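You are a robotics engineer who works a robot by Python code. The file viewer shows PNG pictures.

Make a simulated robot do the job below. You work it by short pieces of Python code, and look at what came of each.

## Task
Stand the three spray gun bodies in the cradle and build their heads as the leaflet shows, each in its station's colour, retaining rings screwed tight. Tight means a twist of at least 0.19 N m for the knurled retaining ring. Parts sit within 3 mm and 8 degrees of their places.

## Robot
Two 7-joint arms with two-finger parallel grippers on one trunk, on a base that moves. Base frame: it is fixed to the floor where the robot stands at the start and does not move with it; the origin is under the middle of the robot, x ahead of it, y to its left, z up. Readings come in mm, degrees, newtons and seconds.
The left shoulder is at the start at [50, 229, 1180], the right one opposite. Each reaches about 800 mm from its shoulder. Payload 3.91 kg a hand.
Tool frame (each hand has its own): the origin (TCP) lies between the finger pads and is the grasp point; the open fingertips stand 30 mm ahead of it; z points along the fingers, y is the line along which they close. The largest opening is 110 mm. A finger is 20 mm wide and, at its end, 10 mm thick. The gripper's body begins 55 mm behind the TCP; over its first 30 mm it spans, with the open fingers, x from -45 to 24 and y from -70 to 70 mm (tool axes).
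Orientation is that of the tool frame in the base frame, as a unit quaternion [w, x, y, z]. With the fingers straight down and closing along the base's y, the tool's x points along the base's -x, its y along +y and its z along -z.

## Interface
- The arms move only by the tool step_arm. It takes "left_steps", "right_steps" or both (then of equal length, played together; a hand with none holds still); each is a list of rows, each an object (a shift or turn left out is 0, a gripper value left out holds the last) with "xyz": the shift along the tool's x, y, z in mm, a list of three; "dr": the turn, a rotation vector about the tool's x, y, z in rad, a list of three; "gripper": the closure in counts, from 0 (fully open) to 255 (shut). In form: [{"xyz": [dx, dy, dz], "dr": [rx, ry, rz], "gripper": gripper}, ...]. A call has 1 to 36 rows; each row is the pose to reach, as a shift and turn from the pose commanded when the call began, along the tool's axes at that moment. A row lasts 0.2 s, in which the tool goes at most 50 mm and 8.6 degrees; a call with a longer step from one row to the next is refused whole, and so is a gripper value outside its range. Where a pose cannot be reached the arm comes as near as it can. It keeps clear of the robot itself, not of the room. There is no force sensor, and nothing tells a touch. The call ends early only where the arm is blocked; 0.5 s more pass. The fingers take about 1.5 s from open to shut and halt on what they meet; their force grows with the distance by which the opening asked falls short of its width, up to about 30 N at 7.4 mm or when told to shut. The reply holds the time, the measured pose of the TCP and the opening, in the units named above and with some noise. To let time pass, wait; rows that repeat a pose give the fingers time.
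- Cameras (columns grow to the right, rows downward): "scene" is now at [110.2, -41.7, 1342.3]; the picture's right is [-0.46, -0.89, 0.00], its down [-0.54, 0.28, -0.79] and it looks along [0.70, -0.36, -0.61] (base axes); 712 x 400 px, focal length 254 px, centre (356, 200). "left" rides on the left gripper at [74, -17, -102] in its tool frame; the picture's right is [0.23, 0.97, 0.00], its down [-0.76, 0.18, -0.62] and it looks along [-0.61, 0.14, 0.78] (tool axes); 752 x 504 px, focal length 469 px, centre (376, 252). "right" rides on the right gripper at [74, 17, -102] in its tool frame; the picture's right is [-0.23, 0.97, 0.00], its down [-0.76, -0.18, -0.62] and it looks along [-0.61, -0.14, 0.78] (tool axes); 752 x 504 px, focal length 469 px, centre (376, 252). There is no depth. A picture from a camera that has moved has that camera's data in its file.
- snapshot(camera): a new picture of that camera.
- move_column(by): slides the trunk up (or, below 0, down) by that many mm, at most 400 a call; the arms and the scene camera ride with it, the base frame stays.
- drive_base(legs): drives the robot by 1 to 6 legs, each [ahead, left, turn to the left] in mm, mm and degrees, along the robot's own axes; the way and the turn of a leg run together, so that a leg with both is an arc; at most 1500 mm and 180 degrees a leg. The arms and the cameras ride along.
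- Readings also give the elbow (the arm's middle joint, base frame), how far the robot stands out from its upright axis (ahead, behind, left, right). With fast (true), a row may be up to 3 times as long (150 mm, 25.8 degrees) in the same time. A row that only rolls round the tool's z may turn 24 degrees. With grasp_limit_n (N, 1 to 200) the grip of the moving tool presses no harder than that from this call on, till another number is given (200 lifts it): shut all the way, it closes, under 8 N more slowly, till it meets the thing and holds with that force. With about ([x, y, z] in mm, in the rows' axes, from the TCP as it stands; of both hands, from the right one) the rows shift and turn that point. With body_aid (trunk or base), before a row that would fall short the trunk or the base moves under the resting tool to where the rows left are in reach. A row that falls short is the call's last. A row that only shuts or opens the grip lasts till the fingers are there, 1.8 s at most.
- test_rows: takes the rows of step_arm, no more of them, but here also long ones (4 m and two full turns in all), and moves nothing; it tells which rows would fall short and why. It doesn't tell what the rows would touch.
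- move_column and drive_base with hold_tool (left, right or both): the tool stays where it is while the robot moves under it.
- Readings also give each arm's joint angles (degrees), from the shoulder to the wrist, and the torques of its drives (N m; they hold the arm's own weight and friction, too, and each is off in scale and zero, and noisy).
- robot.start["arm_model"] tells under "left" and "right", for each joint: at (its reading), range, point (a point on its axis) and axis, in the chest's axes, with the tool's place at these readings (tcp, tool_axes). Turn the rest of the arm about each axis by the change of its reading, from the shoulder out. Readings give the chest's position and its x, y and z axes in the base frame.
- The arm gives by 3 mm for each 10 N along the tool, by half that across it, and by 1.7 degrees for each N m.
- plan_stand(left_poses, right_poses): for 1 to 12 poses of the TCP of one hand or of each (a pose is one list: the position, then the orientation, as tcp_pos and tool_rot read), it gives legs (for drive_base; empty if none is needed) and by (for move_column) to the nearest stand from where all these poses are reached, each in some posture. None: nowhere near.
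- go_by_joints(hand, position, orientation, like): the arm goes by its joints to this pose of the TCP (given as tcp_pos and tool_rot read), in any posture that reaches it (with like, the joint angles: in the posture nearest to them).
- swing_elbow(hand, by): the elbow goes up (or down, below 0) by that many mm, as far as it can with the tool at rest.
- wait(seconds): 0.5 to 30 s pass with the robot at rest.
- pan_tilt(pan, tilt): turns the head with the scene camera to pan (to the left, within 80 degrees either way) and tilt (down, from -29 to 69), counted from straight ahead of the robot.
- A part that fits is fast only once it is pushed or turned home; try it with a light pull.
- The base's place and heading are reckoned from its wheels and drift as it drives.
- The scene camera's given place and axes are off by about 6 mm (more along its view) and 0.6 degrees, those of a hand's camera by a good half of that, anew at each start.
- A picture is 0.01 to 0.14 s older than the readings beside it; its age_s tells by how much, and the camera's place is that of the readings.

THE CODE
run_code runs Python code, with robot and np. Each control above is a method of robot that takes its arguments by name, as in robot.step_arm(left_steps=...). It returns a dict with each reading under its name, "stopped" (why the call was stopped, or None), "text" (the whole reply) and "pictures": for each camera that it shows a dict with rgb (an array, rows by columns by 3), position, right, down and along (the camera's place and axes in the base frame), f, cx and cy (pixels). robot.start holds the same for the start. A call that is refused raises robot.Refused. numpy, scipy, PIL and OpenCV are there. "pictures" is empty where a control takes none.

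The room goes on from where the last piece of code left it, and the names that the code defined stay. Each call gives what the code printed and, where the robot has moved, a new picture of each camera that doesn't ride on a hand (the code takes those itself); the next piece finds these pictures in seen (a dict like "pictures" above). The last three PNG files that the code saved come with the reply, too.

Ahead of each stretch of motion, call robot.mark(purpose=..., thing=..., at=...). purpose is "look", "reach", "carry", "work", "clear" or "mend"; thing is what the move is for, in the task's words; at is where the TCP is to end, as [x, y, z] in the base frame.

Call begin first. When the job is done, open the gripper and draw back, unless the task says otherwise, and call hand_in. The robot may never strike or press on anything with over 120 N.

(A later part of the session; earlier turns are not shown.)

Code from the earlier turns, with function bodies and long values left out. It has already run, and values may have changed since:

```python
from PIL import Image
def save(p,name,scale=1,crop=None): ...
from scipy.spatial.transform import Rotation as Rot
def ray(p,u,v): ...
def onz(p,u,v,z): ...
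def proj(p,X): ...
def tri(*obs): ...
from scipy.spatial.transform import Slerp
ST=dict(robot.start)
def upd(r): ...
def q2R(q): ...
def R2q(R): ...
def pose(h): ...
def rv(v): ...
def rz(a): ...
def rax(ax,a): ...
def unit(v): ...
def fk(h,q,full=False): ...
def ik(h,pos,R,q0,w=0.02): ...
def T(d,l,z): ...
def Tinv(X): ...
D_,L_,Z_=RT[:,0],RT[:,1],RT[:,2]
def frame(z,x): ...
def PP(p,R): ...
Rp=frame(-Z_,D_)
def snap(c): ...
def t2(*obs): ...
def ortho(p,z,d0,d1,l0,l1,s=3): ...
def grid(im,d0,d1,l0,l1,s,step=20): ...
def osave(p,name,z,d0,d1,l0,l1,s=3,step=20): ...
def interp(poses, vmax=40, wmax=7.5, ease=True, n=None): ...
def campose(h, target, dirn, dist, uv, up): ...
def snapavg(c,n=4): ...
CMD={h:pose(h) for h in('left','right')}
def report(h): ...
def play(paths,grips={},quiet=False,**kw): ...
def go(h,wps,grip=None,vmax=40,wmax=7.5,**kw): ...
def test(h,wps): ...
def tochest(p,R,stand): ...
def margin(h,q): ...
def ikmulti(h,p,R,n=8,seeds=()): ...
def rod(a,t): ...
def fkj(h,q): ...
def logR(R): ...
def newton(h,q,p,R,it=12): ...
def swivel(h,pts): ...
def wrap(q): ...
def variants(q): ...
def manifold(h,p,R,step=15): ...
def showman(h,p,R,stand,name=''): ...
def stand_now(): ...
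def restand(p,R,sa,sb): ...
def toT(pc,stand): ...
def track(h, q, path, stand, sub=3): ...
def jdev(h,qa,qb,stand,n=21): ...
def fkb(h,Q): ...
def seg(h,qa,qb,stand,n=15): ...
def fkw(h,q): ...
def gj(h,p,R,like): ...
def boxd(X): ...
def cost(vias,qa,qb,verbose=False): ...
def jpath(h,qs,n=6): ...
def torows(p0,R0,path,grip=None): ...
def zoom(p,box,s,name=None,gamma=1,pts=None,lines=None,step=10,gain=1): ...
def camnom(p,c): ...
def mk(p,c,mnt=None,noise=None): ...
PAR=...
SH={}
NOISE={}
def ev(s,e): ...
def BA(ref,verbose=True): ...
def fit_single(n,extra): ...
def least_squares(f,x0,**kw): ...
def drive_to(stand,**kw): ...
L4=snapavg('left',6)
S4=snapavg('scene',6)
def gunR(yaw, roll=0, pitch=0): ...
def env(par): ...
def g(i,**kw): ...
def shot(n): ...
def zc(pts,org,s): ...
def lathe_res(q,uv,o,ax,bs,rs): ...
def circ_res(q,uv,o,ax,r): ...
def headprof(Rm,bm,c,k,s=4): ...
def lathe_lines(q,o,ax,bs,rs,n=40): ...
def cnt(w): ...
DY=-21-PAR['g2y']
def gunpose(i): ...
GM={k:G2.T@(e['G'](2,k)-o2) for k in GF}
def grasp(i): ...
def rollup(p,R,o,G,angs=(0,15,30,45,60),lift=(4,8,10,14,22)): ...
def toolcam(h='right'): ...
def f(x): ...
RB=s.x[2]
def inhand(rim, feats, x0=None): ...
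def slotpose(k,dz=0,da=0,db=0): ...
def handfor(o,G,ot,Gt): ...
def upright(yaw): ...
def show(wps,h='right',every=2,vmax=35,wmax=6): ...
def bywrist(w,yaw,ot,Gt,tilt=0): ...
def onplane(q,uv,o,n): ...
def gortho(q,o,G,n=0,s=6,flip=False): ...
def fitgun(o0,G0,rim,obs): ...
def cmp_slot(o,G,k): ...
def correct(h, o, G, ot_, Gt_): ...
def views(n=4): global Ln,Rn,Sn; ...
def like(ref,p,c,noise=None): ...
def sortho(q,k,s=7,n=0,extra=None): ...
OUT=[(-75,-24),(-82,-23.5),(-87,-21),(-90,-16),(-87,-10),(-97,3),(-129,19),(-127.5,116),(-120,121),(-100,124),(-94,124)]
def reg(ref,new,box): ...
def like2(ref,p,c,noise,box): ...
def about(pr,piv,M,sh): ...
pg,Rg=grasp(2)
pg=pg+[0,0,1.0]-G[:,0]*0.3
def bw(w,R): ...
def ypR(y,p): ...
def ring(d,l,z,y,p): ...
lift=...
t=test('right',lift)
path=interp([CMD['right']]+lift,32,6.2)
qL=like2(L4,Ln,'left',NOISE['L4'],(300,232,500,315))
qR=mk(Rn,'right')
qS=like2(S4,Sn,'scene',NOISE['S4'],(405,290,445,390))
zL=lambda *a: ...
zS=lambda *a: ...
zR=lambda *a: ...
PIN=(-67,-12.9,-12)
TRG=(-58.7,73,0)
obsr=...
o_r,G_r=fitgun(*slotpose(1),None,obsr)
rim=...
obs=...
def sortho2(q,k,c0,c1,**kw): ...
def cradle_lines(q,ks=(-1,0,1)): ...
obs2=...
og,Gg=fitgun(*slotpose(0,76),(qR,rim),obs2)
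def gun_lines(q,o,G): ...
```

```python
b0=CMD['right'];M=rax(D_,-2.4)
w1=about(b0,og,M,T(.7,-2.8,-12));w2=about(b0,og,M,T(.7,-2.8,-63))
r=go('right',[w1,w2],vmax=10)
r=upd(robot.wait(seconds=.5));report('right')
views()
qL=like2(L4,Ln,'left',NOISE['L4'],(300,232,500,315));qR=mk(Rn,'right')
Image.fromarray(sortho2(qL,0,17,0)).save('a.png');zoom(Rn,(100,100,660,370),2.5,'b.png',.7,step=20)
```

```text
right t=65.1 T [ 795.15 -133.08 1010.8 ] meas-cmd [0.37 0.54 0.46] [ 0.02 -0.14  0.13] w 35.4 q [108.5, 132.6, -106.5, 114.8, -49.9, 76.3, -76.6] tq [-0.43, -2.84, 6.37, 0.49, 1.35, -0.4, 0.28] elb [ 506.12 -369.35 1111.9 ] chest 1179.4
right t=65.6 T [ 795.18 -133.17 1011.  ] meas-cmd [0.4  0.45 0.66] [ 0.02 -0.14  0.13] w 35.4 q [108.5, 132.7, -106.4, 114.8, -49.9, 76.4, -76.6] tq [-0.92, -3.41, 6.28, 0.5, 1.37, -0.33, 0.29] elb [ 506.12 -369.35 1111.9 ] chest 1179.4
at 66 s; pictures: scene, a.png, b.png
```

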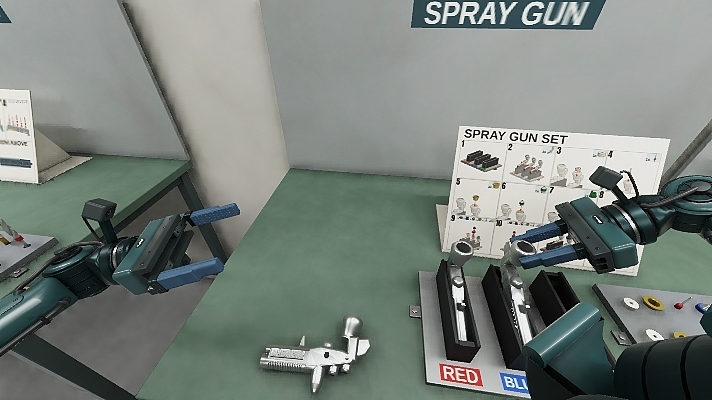

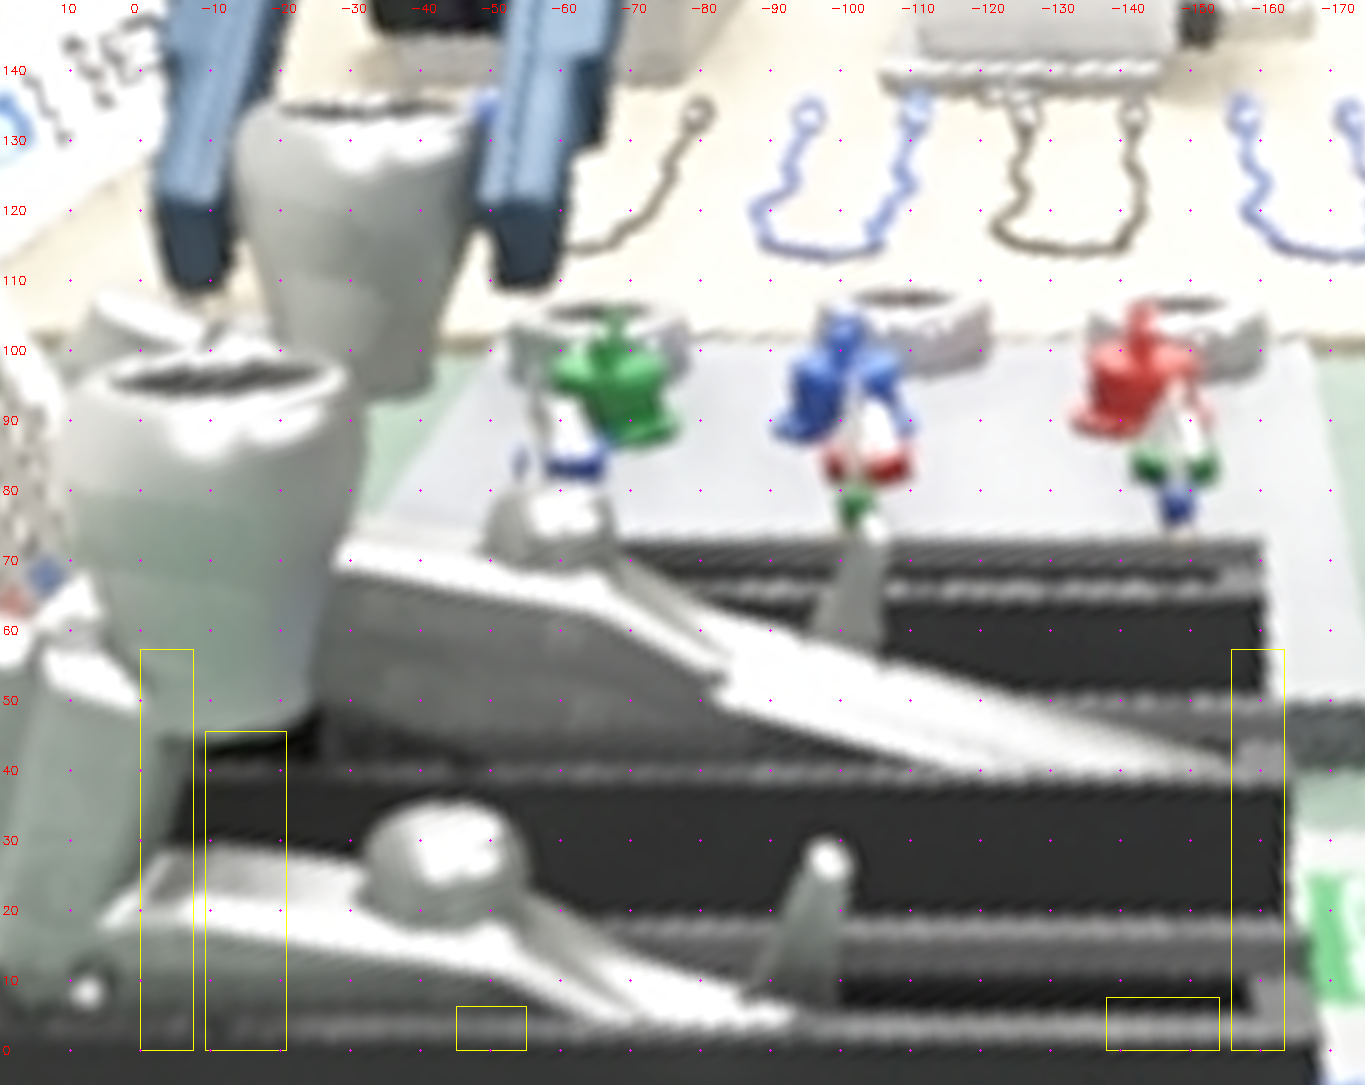

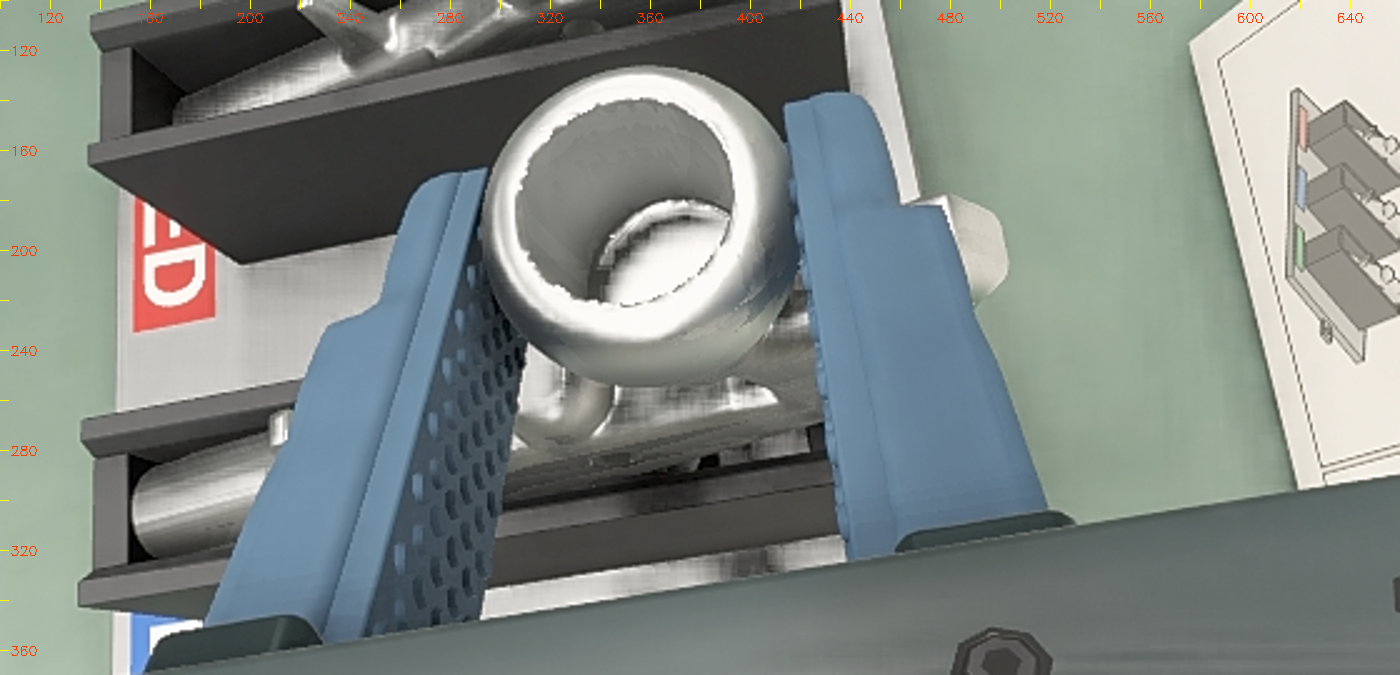

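```python
b0=CMD['right'];e=env(PAR);kn=e['C'](-15,0,69)
wps=[(b0[0]+T(-.8,0,-4),b0[1]),(b0[0]+T(-.8,0,-12),b0[1]),about(b0,kn,rax(L_,1.0),T(-.4,0,-19.5))]
r=go('right',wps,vmax=4,wmax=1)
r=upd(robot.wait(seconds=.5));report('right')
views()
qL=like2(L4,Ln,'left',NOISE['L4'],(300,232,500,315));qR=mk(Rn,'right')
Image.fromarray(sortho2(qL,0,0,0)).save('a.png');zoom(Rn,(100,100,660,370),2.5,'b.png',.7,step=20)
```

```text
right t=67.2 T [ 795.08 -133.2   994.4 ] meas-cmd [-0.68  0.42  3.3 ] [ 0.2  -0.    0.14] w 35.4 q [110.0, 132.4, -110.5, 113.1, -51.0, 75.9, -78.0] tq [-1.74, -3.3, 4.53, 0.19, 0.19, 0.37, 0.24] elb [ 509.   -369.41 1105.9 ] chest 1180.9
right t=67.7 T [ 795.12 -133.3   994.4 ] meas-cmd [-0.65  0.32  3.3 ] [ 0.2  -0.    0.14] w 35.4 q [110.0, 132.4, -110.4, 113.2, -51.0, 75.9, -78.0] tq [-1.95, -2.71, 4.52, 0.09, 0.12, 0.18, 0.23] elb [ 507.12 -367.94 1107.  ] chest 1180.7
at 68 s; pictures: scene, a.png, b.png
```

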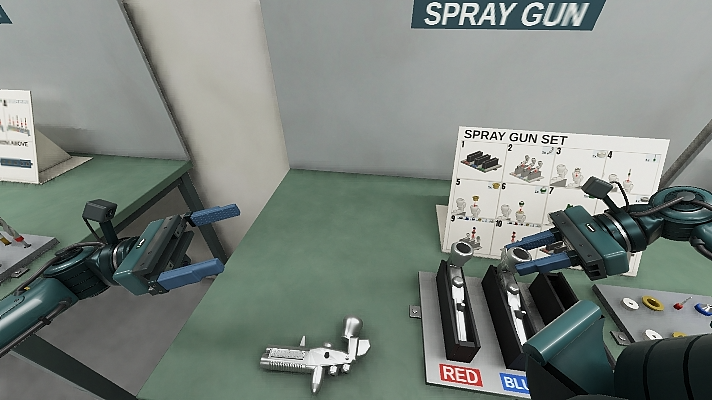

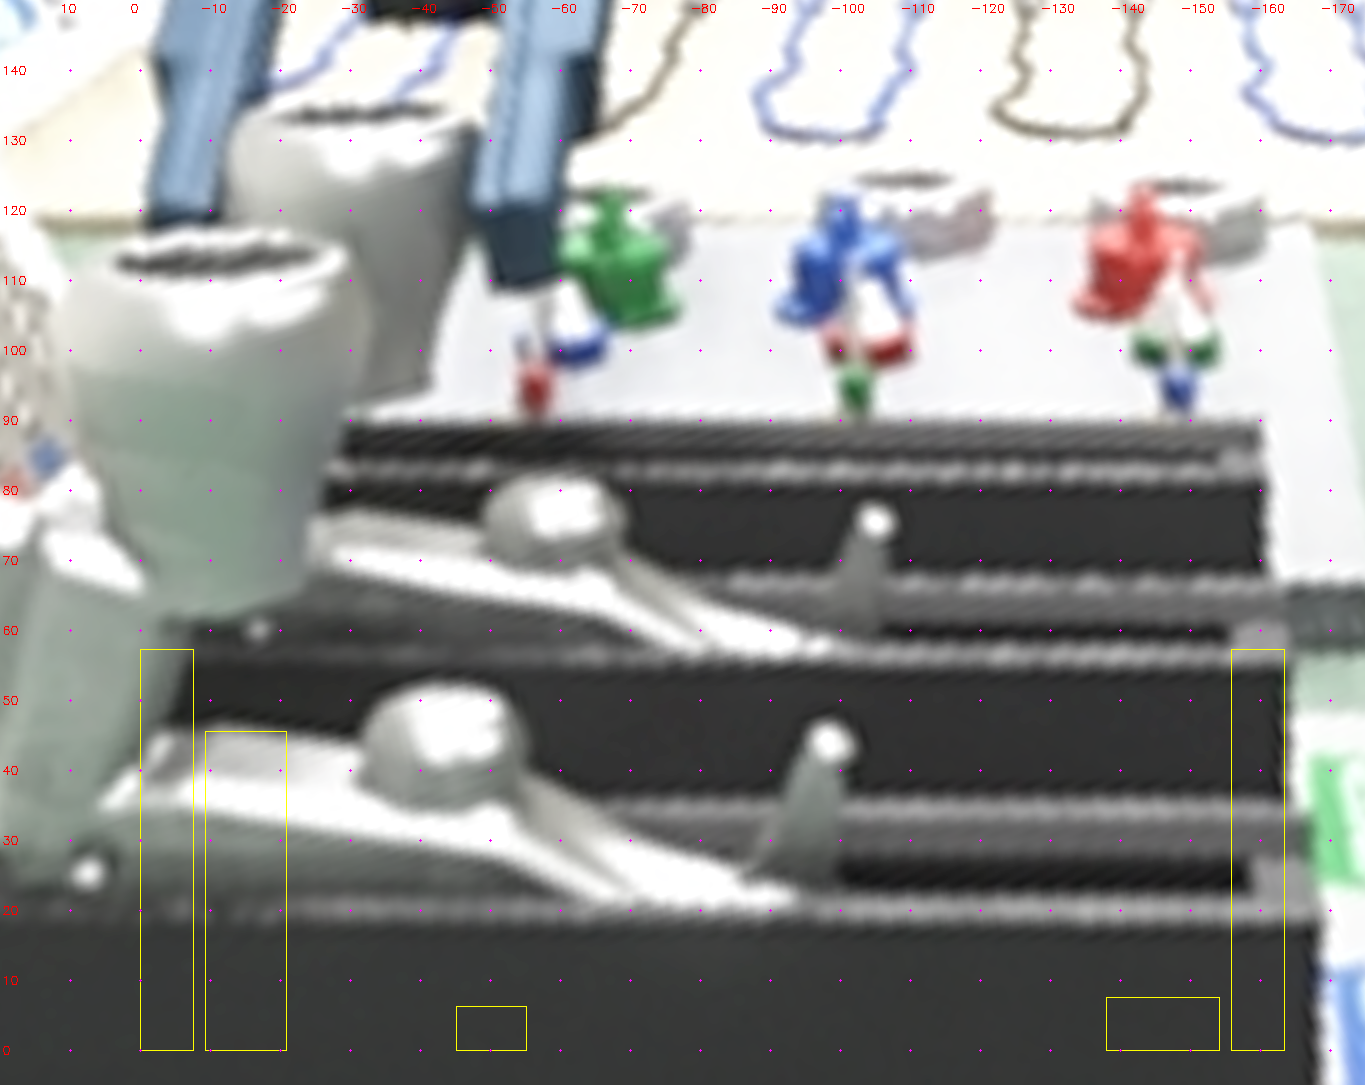

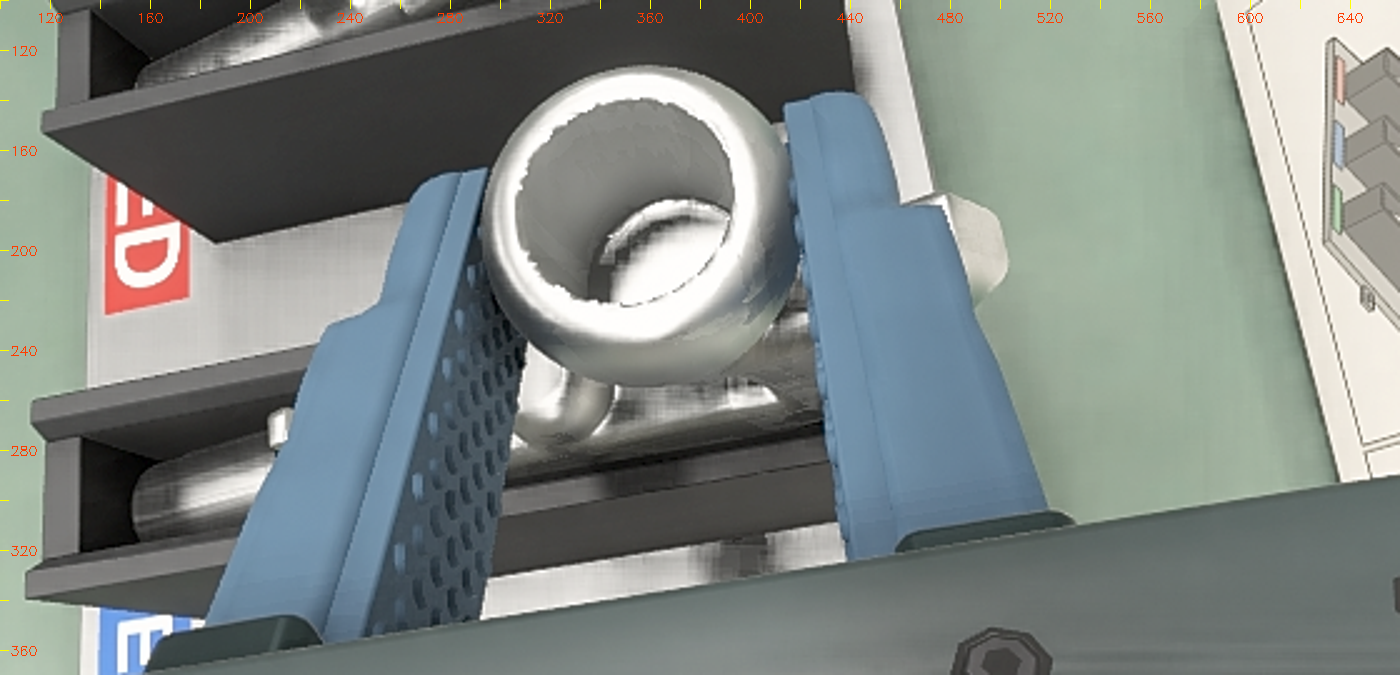

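```python
p,R=CMD['right']
robot.mark(purpose='clear',thing='spray gun body',at=(p-R[:,2]*12+[0,0,60]).tolist())
r=play({'right':[(p+[0,0,2],R)]},{'right':cnt(50)})
p,R=CMD['right']
r=go('right',[(p-R[:,2]*10+[0,0,25],R),(p-R[:,2]*12+[0,0,60],R)],vmax=30)
Q={n:shot(n) for n in SH};q=Q['R1']
TRAY0=dict(seal=[(967,290),(926,448),(890,559)],sleeve=[(836,277),(809,437),(789,563)],needle=[(714,262),(702,423),(692,552)],nozzle=[(592,252),(593,417),(594,546)],cap=[(438,258),(473,425),(492,531)],ring=[(228,225),(252,397)])
ZT=PAR['z0']+PAR['trh'];print(ZT)
for k,h in dict(seal=10,sleeve=10,needle=8,nozzle=8,cap=3,ring=15).items(): print(k,[np.round(Tinv(onz(q,u/2,v/2,ZT+h))[:2],1) for u,v in TRAY0[k]])
SB=(282,-60,10,1180)
for n,(pp,RR) in dict(g1=grasp(1),green=ring(794,-211,988,90,33),seal=(T(672,-375,895),Rp),sealup=(T(672,-375,1040),Rp),ringfar=(T(815,-615,895),Rp),ringnear=(T(672,-615,895),Rp),ghead=(T(794,-211,1060),Rp),rhead=(T(794,-21,1060),Rp)).items(): showman('right',pp,RR,SB,n)
showman('left',*CMD['left'],SB,'left')
```

```text
right t=68.4 T [ 794.1  -133.12  993.4 ] meas-cmd [-1.66  0.5   0.3 ] [ 0.2  -0.    0.14] w 50.1 q [110.0, 132.5, -110.6, 113.2, -51.0, 75.9, -78.1] tq [-1.52, -3.86, 5.63, -0.1, 0.48, -0.7, 0.21] elb [ 509.44 -366.09 1105.4 ] chest 1180.7
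right t=69.8 T [ 796.45 -142.99 1059.6 ] meas-cmd [ 0.51  0.41 -0.45] [0.01 0.   0.07] w 50.3 q [108.5, 131.8, -97.8, 113.7, -46.9, 82.8, -70.5] tq [-1.49, -2.57, 5.19, 0.01, 0.76, -0.32, 0.15] elb [ 510.59 -370.03 1118.7 ] chest 1181.3
865.434390335804
seal [array([ 673.8, -367.2]), array([ 745.7, -366.8]), array([ 808.6, -369.8])]
sleeve [array([ 673.6, -416.5]), array([ 745.1, -416.5]), array([ 815.7, -415.8])]
needle [array([ 673.2, -461.7]), array([ 744. , -461.2]), array([ 815.1, -460.8])]
nozzle [array([ 673.8, -506.2]), array([ 745.5, -506. ]), array([ 815.9, -505.7])]
cap [array([ 684.2, -563.6]), array([ 757.9, -556.7]), array([ 815.9, -552.8])]
ring [array([ 673.6, -631.6]), array([ 744.9, -639.1])]
g1 dist 558
    psi 240 m 5 [  93.  -18. -120.   56.  -66.   65.   90.] elbow [ 635. -114. 1185.]
    psi 270 m 9 [ 78. -14. -95.  56. -95.  81.  93.] elbow [ 639. -134. 1117.]
    psi 300 m 7 [  64.  -16.  -72.   56. -121.   94.   88.] elbow [ 616. -130. 1058.]
green dist 444
    psi 120 m 3 [ 104.  -15.  123.   94.  103.  112. -154.] elbow [ 653. -162. 1241.]
    psi 150 m 3 [ 118.   -2.  144.   94.   84.   92. -155.] elbow [ 649. -231. 1311.]
    psi 210 m 6 [ -50.  141.    3.   94.   34.   54. -132.] elbow [ 598. -435. 1321.]
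    psi 240 m 7 [ -59.  120.   32.   94.   -3.   48. -104.] elbow [ 565. -509. 1249.]
    psi 270 m 50 [ 73.  70. -83.  94. -40.  57. -78.] elbow [ 538. -536. 1146.]
    psi 300 m 41 [ 33.  57. -26.  94. -67.  74. -63.] elbow [ 526. -509. 1042.]
    psi 330 m 20 [ 26.  37.  -1.  94. -87.  95. -58.] elbow [ 529. -436.  966.]
seal dist 331
    psi 120 m 3 [109. -20. 129. 122.  91.  53. -86.] elbow [ 635. -136. 1264.]
    psi 210 m 14 [-36. 133.  -8. 122. -77.  32.  46.] elbow [ 547. -478. 1338.]
    psi 240 m 22 [-36. 107.   8. 122. -94.  59.  50.] elbow [ 491. -556. 1242.]
    psi 270 m 22 [   4.   79.  -18.  122. -106.   85.   45.] elbow [ 447. -572. 1118.]
    psi 300 m 5 [  -3.   53.    5.  122. -122.  110.   34.] elbow [ 425. -519.  993.]
sealup dist 321
    psi 150 m 7 [149. -11. 140. 124.  41.  44. -54.] elbow [ 534. -204. 1434.]
    psi 210 m 4 [ -7. 143. -14. 124. -47.  48.  24.] elbow [ 454. -455. 1421.]
    psi 240 m 20 [ -1. 118.  -4. 124. -69.  70.  40.] elbow [ 441. -543. 1324.]
    psi 270 m 18 [ 122.   88. -113.  124.  -84.   97.   46.] elbow [ 453. -576. 1189.]
ringfar dist 566
    psi 30 m 12 [ 55.  27.  55.  52. 147. 103. -51.] elbow [ 621. -390. 1036.]
    psi 60 m 22 [ 68.  22.  77.  52. 120.  93. -60.] elbow [ 651. -363. 1078.]
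    psi 90 m 35 [ 82.  21.  99.  52.  93.  80. -64.] elbow [ 668. -358. 1135.]
    psi 120 m 26 [ 95.  26. 121.  52.  65.  68. -61.] elbow [ 665. -377. 1191.]
    psi 150 m 4 [106.  35. 143.  52.  32.  57. -51.] elbow [ 643. -418. 1233.]
    psi 240 m 23 [  96.   70. -124.   52.  -70.   70.  -12.] elbow [ 542. -536. 1183.]
    psi 270 m 32 [ 58.  70. -61.  52. -97.  83. -11.] elbow [ 527. -540. 1125.]
    psi 300 m 20 [  40.   61.  -18.   52. -123.   95.  -15.] elbow [ 530. -521. 1072.]
    psi 330 m 11 [  38.   48.   11.   52. -152.  104.  -25.] elbow [ 551. -482. 1031.]
ringnear dist 463
    psi 60 m 14 [ 61.  13.  84.  89. 119. 101. -88.] elbow [ 644. -319. 1038.]
    psi 90 m 34 [ 82.  14. 101.  89.  98.  81. -94.] elbow [ 676. -319. 1135.]
    psi 120 m 30 [102.  21. 117.  89.  76.  60. -93.] elbow [ 668. -352. 1231.]
    psi 150 m 16 [123.  33. 131.  89.  44.  40. -79.] elbow [ 618. -418. 1305.]
    psi 180 m 7 [141.  48. 140.  89.  -5.  33. -45.] elbow [ 546. -487. 1326.]
    psi 210 m 4 [165.  64. 143.  89. -51.  43. -14.] elbow [ 467. -549. 1294.]
    psi 240 m 46 [ 39. 101. -67.  89. -80.  63.  -3.] elbow [ 404. -583. 1218.]
    psi 270 m 17 [ -49.   73.   45.   89. -101.   84.   -3.] elbow [ 375. -581. 1119.]
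    psi 300 m 13 [ -19.   58.   37.   89. -121.  102.  -10.] elbow [ 384. -549. 1031.]
ghead dist 434
    psi 240 m 7 [-50. 140.  47.  97. -62.  73.  52.] elbow [ 600. -427. 1327.]
    psi 270 m 22 [103.  49. -95.  97. -81.  93.  58.] elbow [ 620. -456. 1229.]
rhead dist 499
    psi 210 m 7 [ 129.    3. -140.   78.  -35.   65.   53.] elbow [ 618. -237. 1364.]
    psi 240 m 32 [ 115.   14. -115.   78.  -62.   78.   66.] elbow [ 657. -284. 1301.]
    psi 270 m 17 [ 94.  17. -84.  78. -87.  98.  71.] elbow [ 680. -296. 1205.]
    psi 300 m 2 [  80.   13.  -62.   78. -106.  113.   70.] elbow [ 679. -275. 1139.]
left dist 539
    psi 0 m 3 [ 34.  26.  27.  64. -68. 112. -67.] elbow [434. 343. 962.]
    psi 240 m 24 [  86.   65. -118.   64.   25.   91. -118.] elbow [ 387.  469. 1161.]
    psi 270 m 27 [  50.   65.  -59.   64.   -0.   88. -102.] elbow [ 362.  464. 1092.]
    psi 300 m 24 [ 32.  53. -19.  64. -25.  91. -87.] elbow [ 364.  434. 1026.]
    psi 330 m 13 [ 30.  37.  10.  64. -50. 102. -74.] elbow [396. 384. 976.]
at 70 s; pictures: scene
```

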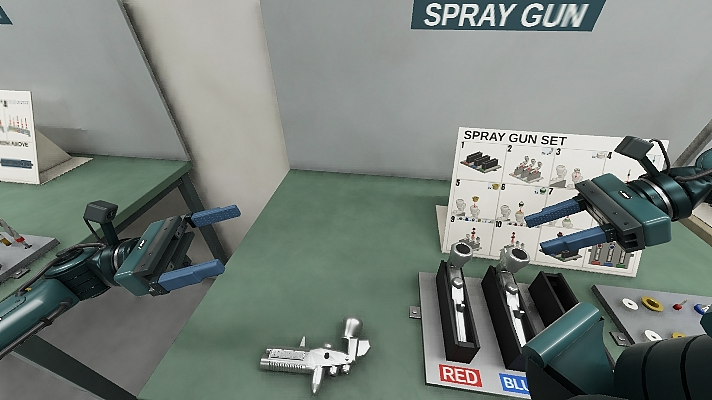

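```python
SB=(295,25,24,1180)
pg,Rg=grasp(1);o,G=gunpose(1);print(Tinv(pg),PAR['g1y']+DY)
ph=pg-Rg[:,2]*50;p,R=CMD['right']
Rm=Slerp([0,1],Rot.from_matrix([R,Rg]))([.2,.55,.88]).as_matrix()
togun=[(T(795,-70,1075),Rm[0]),(T(765,40,1062),Rm[1]),(T(710,135,990),Rm[2]),(ph,Rg),(pg,Rg)]
lift=[ring(697,163,895,-12,80),ring(702,163,940,-7,62),ring(722,162,985,5,45),ring(760,160,1030,22,37),ring(800,130,1100,48,36),ring(815,55,1140,74,35),ring(800,-40,1143,86,34),ring(795,-140,1143,90,33),ring(794,-211,1120,90.3,31),ring(794,-211,1066,90.3,31),ring(794,-211,988,90.3,31)]
def sim(h,q0,p0,wps,sn,every=3):
    path=interp([p0]+wps,35,6);Qs=track(h,q0,[p0]*4+path,sn)[4:]
    for q,(p,R) in list(zip(Qs,path))[::-every][::-1]:
        pts=fkj(h,q)[2];print(np.round(q),'e',np.round(toT(pts[3],sn)),'w',np.round(toT(pts[5],sn)),'tcp',np.round(Tinv(p)))
sim('right',ST['right_joint angles'],CMD['right'],togun+lift,SB)
```

```text
[695.96 163.18 883.43] -12.271199408795527
[ 113.   92. -109.  116.  -57.   56.  -35.] e [ 568. -444. 1177.] w [ 783. -235. 1198.] tcp [ 798.  -92. 1073.]
[ 114.   83. -108.  123.  -74.   53.    4.] e [ 608. -420. 1198.] w [ 758. -160. 1217.] tcp [ 788.  -39. 1074.]
[ 115.   69. -109.  125.  -85.   57.   39.] e [ 657. -374. 1229.] w [ 739.  -85. 1228.] tcp [ 775.   10. 1068.]
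[ 116.   53. -110.  121.  -87.   62.   67.] e [ 698. -306. 1261.] w [ 724.   -8. 1230.] tcp [ 757.   59. 1056.]
[ 113.   38. -111.  116.  -85.   65.   91.] e [ 724. -227. 1272.] w [ 706.   66. 1207.] tcp [ 727.  106. 1022.]
[ 106.   24. -113.  105.  -81.   66.  107.] e [ 735. -151. 1253.] w [ 703.  133. 1159.] tcp [704. 149. 970.]
[  97.   17. -118.   98.  -85.   61.  114.] e [ 738. -109. 1207.] w [ 700.  158. 1074.] tcp [695. 163. 884.]
[ 107.   10. -121.  105.  -94.   68.  129.] e [ 721.  -75. 1258.] w [ 641.  173. 1107.] tcp [692. 164. 924.]
[ 114.    4. -123.  112. -103.   75.  136.] e [ 699.  -52. 1297.] w [ 592.  170. 1125.] tcp [694. 164. 964.]
[ 119.    5. -125.  120. -116.   78.  136.] e [ 690.  -60. 1322.] w [ 576.  143. 1132.] tcp [ 712.  160. 1000.]
[ 123.   18. -127.  126. -133.   71.  123.] e [ 701. -131. 1335.] w [ 610.   93. 1156.] tcp [ 749.  153. 1041.]
[ 129.   38. -127.  128. -135.   50.   96.] e [ 695. -241. 1330.] w [ 668.   31. 1204.] tcp [ 782.  132. 1092.]
[ 136.   55. -131.  125. -110.   30.   51.] e [ 664. -330. 1307.] w [ 720.  -42. 1240.] tcp [ 799.   91. 1129.]
[ 132.   72. -123.  117.  -62.   37.  -17.] e [ 635. -391. 1247.] w [ 775. -125. 1257.] tcp [ 812.   27. 1148.]
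[ 132.   90. -118.  113.  -47.   60.  -46.] e [ 577. -439. 1184.] w [ 789. -238. 1255.] tcp [ 797.  -81. 1150.]
[ 135.  102. -115.  103.  -44.   81.  -58.] e [ 533. -455. 1141.] w [ 795. -351. 1246.] tcp [ 794. -190. 1145.]
[ 132.  108. -122.   99.  -45.   81.  -73.] e [ 507. -459. 1117.] w [ 795. -389. 1165.] tcp [ 794. -226. 1067.]
[ 124.  107. -130.   97.  -41.   72.  -86.] e [ 505. -461. 1127.] w [ 795. -389. 1092.] tcp [ 794. -226.  994.]
at 70 s; pictures: none, as the robot has not moved
```

```python
robot.mark(purpose='reach',thing='spray gun body',at=pg.tolist())
keep=dict(CMD)
r=drive_to(SB,hold_tool='both');print(r['text'])
for h in CMD: print(h,Tinv(CMD[h][0]-keep[h][0]),np.degrees(logR(CMD[h][1]@keep[h][1].T)))
views(6);R10,L10,S10=Rn,Ln,Sn
qR,qL,qS=mk(R10,'right'),mk(L10,'left'),mk(S10,'scene')
zoom(L10,(290,110,520,320),6,'a.png',.7,lines=cradle_lines(qL));zoom(R10,(100,0,660,370),2.5,'b.png',.7,step=20,lines=cradle_lines(qR));zoom(S10,(180,190,560,400),4,'c.png',.8,lines=cradle_lines(qS))
```

```text
None [ 295.4   21.5   24.  1178.3]
left t=72.2 T [ 699.7   377.25 1057.8 ] meas-cmd [0. 0. 0.] [0. 0. 0.] w 110.1 q [58.4, 46.3, -66.8, 71.3, -6.9, 75.0, -99.5] tq [14.67, 1.8, 6.28, 2.29, 0.94, 0.1, 0.17] elb [ 341.87  522.04 1070.1 ] chest 1178.3
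right t=72.2 T [ 796.73 -142.9  1059.1 ] meas-cmd [0. 0. 0.] [0. 0. 0.] w 50.3 q [108.6, 97.5, -108.4, 109.0, -43.3, 62.9, -66.1] tq [5.04, -2.37, 6.03, -0.16, 0.57, -0.4, 0.21] elb [ 542.17 -458.99 1162.  ] chest 1178.3
time: 72.2
left_tcp_pos: [784.4, 128.9, 1057.8]
left_tool_rot: [0.549, 0.456, -0.449, 0.537]
left_width: 110.1
left_joint angles: [58.4, 46.3, -66.8, 71.3, -6.9, 75.0, -99.5]
left_joint torques: [14.67, 1.8, 6.28, 2.29, 0.94, 0.1, 0.17]
left_elbow: [493.2, 382.3, 1070.1]
right_tcp_pos: [706.8, -394.5, 1059.1]
right_tool_rot: [-0.275, 0.725, 0.514, 0.367]
right_width: 50.3
right_joint angles: [108.6, 97.5, -108.4, 109.0, -43.3, 62.9, -66.1]
right_joint torques: [5.04, -2.37, 6.03, -0.16, 0.57, -0.4, 0.21]
right_elbow: [363.2, -610.5, 1162.0]
trunk travel left (down, up): [-399.0, 104.0]
robot x, y, heading: [286.3, -75.8, 5.0]
stands out: [590.0, 295.0, 508.0, 593.0]
chest position: [287.0, -76.4, 1178.3]
chest axes: [[0.9963, 0.0856, -0.0003], [-0.0856, 0.9963, -0.0001], [0.0003, 0.0002, 1.0]]
head pan, tilt: [-27.3, 37.8]
left [-0.03 -0.22  0.9 ] [ 0.28 -0.05  0.06]
right [ 0.79  0.51 -0.95] [0.05 0.21 0.01]
at 72 s; pictures: scene, a.png, b.png, c.png
```

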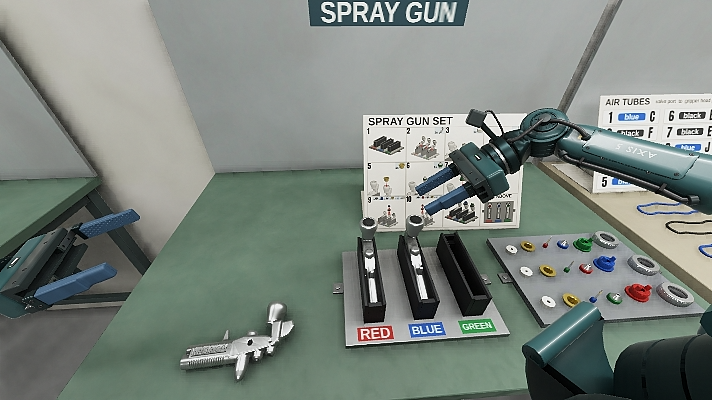

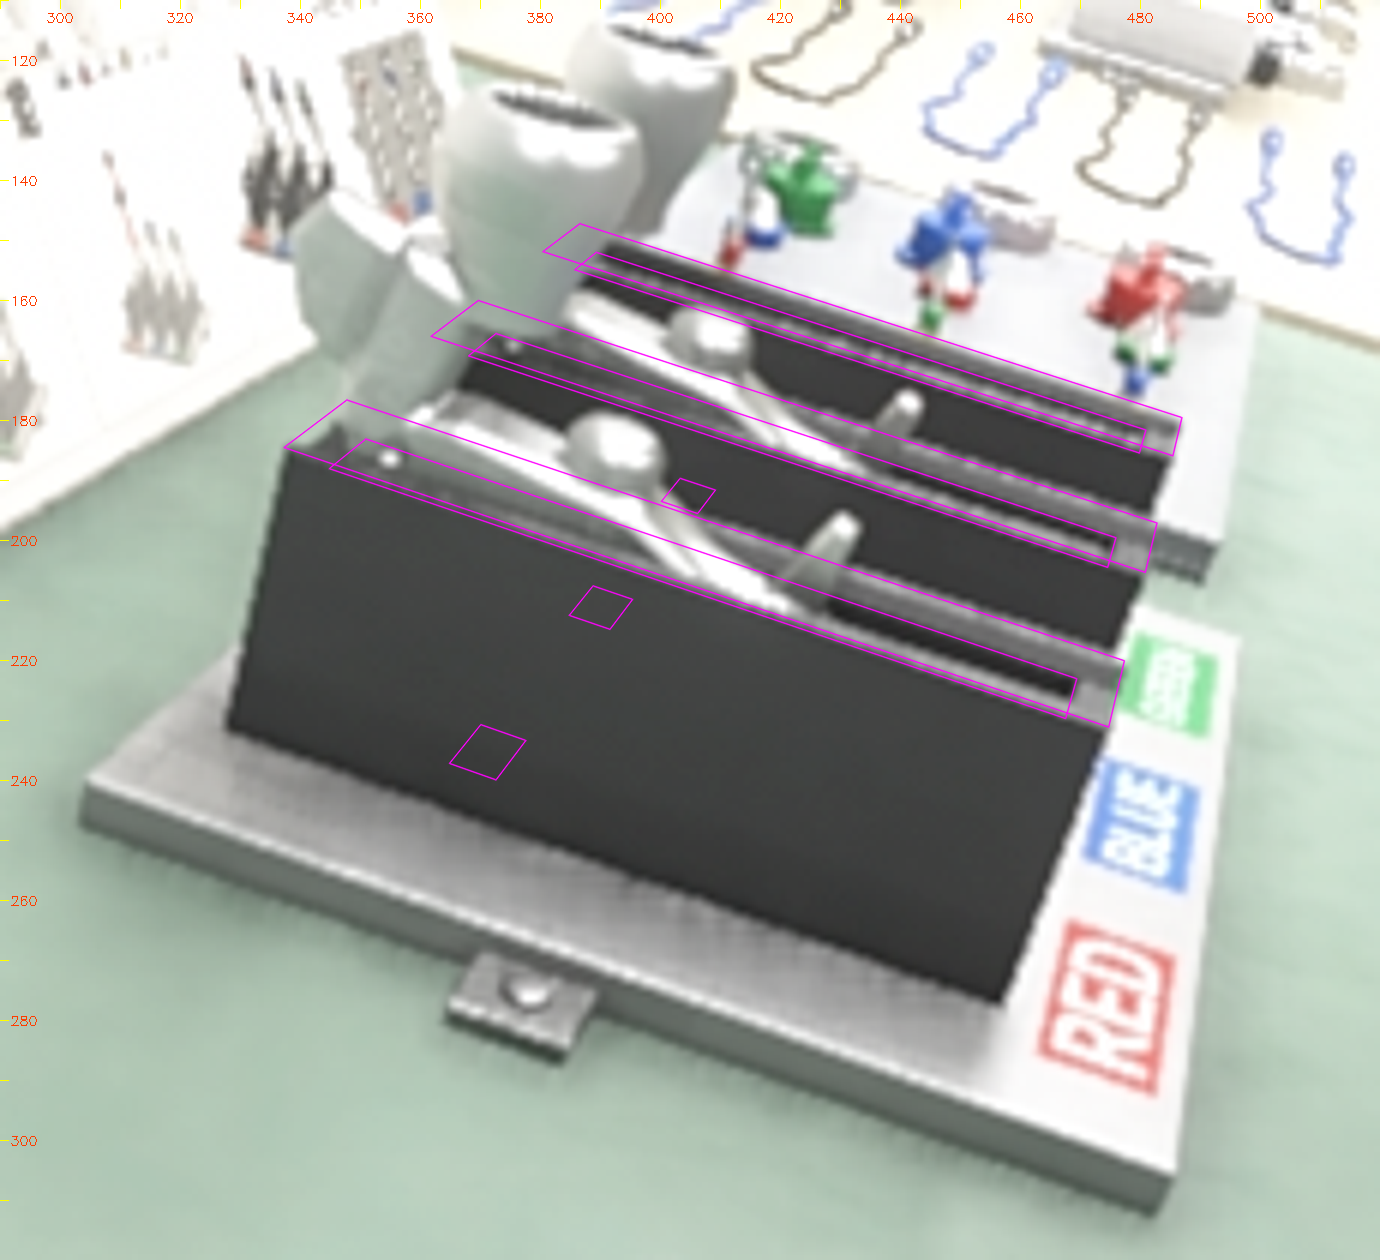

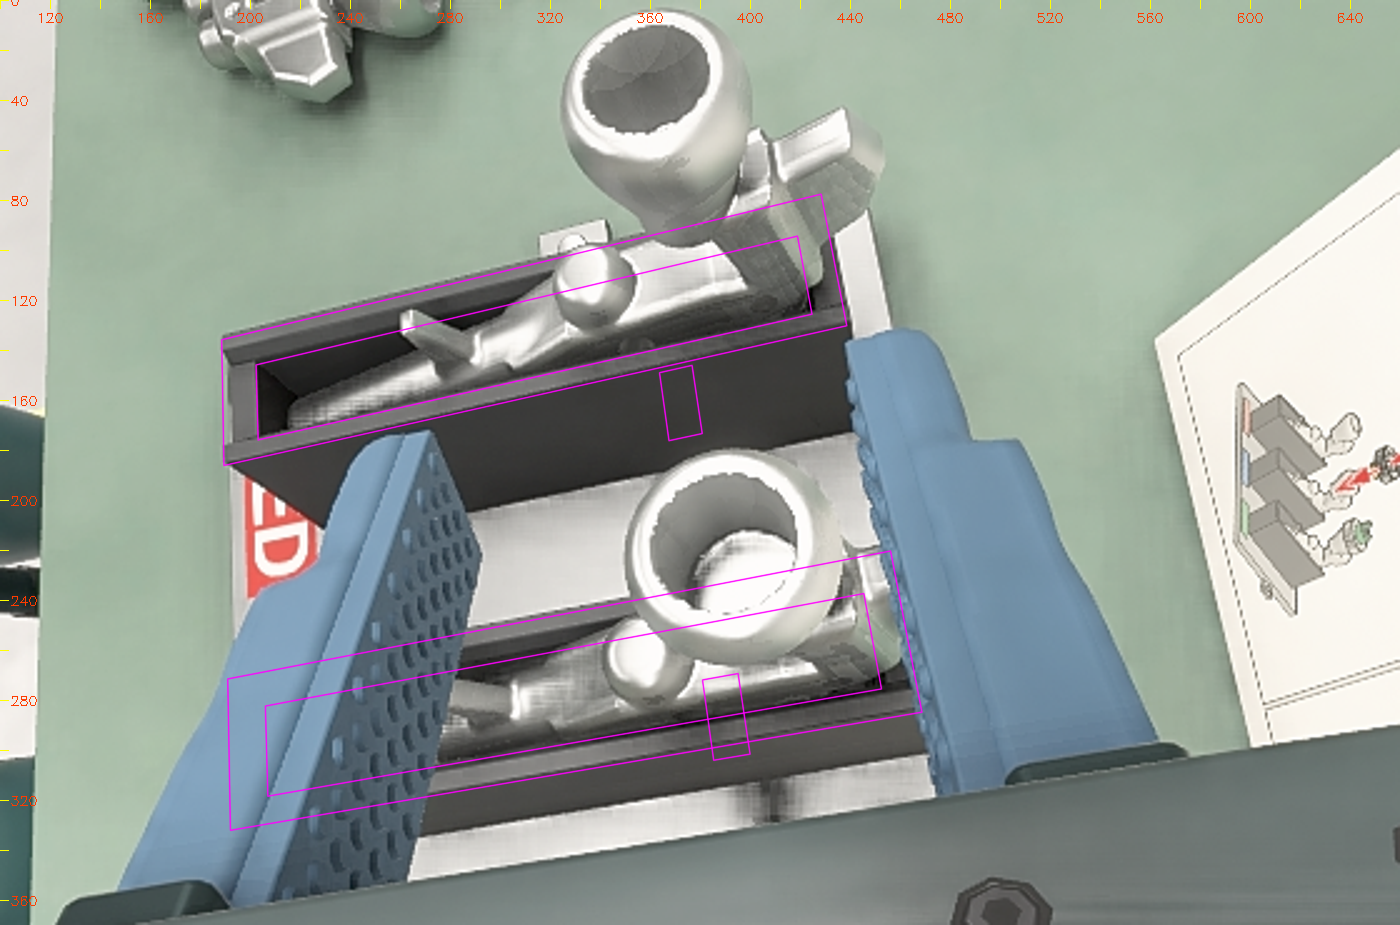

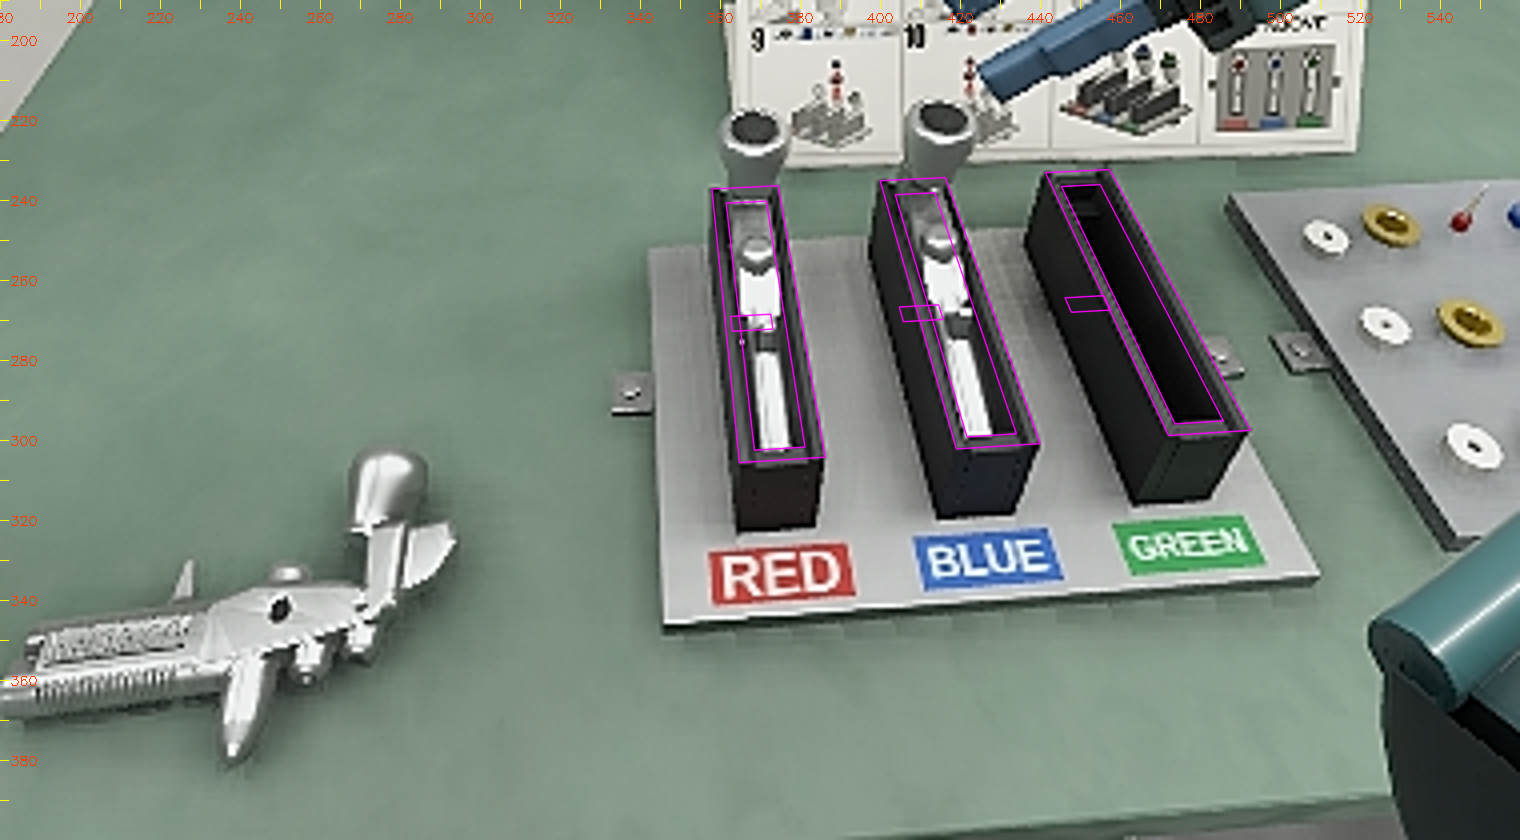

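```python
t=test('right',togun);print(t);assert 'every row' in t
path=interp([CMD['right']]+togun[:-1],42,7.8)
r=play({'right':path},{'right':cnt(62)})
R11=snapavg('right',4);q=mk(R11,'right')
zoom(R11,(100,50,660,370),2.5,'a.png',1.3,pts=proj(q,[o+G@GM[k] for k in('hole','pin','bore','neck','boss')]),step=20)
```

```text
every row is in reach
right t=75.8 T [696.19 159.23 934.1 ] meas-cmd [-2.24 -2.15  0.76] [ 0.19 -0.17  0.  ] w 62.5 q [99.2, 20.2, -111.2, 99.9, -81.8, 68.3, 112.3] tq [13.19, 0.63, 5.64, -1.55, 0.05, 0.08, 0.21] elb [ 741.13 -132.85 1219.2 ] chest 1180.7
at 76 s; pictures: scene, a.png
```

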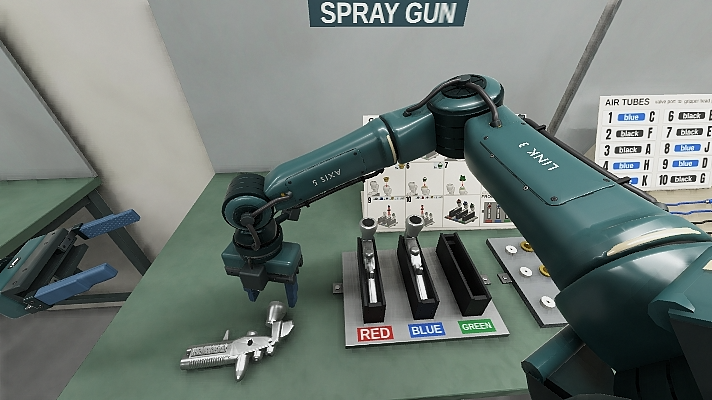

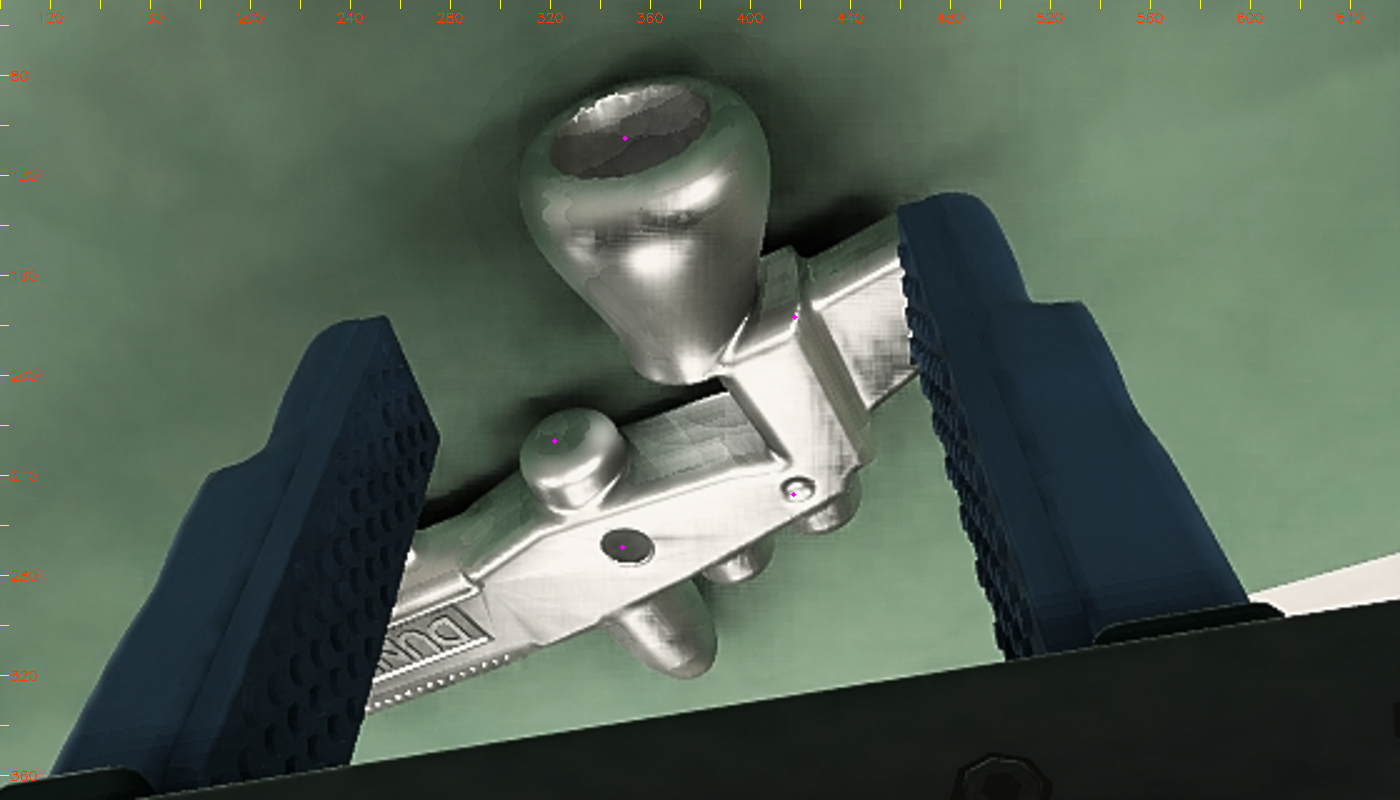

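```python
pg=pg+[0,0,.8]+T(1.2,1.2,0)
r=go('right',[(pg,Rg)],vmax=25)
r=play({'right':[CMD['right']]},{'right':255})
assert 33<ST['right_width']<38
lift=[ring(699,164,895,-12,80),ring(708,164,940,-7,62),ring(735,162,985,5,45),ring(775,158,1030,22,37),ring(812,130,1100,48,36),ring(822,55,1140,74,35),ring(803,-40,1143,86,34),ring(796,-140,1143,90,33),ring(795,-200,1135,90.3,31),ring(795,-211.5,1100,90.3,30.6),ring(795,-211.5,1064,90.3,30.6)]
t=test('right',lift);print(t);assert 'every row' in t
robot.mark(purpose='carry',thing='spray gun body',at=T(794,-226,995).tolist())
path=interp([CMD['right']]+lift,32,6.2);print(len(path))
r=play({'right':path})
r=upd(robot.wait(seconds=.5));report('right')
views()
qL=like2(L4,Ln,'left',NOISE['L4'],(300,232,500,315));qR=mk(Rn,'right');qS=mk(Sn,'scene')
zoom(Rn,(100,60,660,370),2.5,'b.png',.7,step=20,lines=cradle_lines(qR,(-1,0)));Image.fromarray(sortho2(qL,-1,76,0)).save('a.png');zoom(Sn,(400,170,560,330),6,'c.png',.8)
```

```text
right t=77.6 T [694.83 161.94 883.6 ] meas-cmd [-2.33 -2.44 -0.63] [ 0.19 -0.16 -0.11] w 62.5 q [93.8, 18.1, -114.1, 96.9, -86.6, 64.1, 112.8] tq [13.09, 1.42, 5.51, -1.18, 0.04, -0.02, 0.16] elb [ 738.9  -118.39 1191.5 ] chest 1180.7
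right t=78.4 T [694.77 161.81 883.6 ] meas-cmd [-2.39 -2.57 -0.63] [ 0.07 -0.06  0.01] w 35.3 q [93.8, 18.2, -114.1, 96.9, -86.5, 64.2, 112.7] tq [13.64, 0.7, 5.53, -0.85, -0.11, -0.15, 0.25] elb [ 741.06 -119.13 1189.5 ] chest 1180.7
every row is in reach
32
right t=85.3 T [ 794.55 -226.88 1067.9 ] meas-cmd [-0.53  0.02 -2.07] [-0.07 -0.15 -0.13] w 35.4 q [124.8, 107.3, -117.3, 99.8, -42.2, 78.6, -73.9] tq [4.47, -6.99, 6.76, 0.01, 1.42, -0.61, 0.23] elb [ 504.41 -465.44 1128.2 ] chest 1177.2
right t=85.8 T [ 794.46 -226.91 1067.8 ] meas-cmd [-0.62 -0.01 -2.17] [-0.11 -0.12 -0.18] w 35.4 q [124.8, 107.3, -117.3, 99.9, -42.2, 78.6, -73.8] tq [4.83, -7.19, 7.06, 0.07, 1.47, -0.49, 0.29] elb [ 504.41 -465.44 1128.2 ] chest 1177.2
at 86 s; pictures: scene, b.png, a.png, c.png
```

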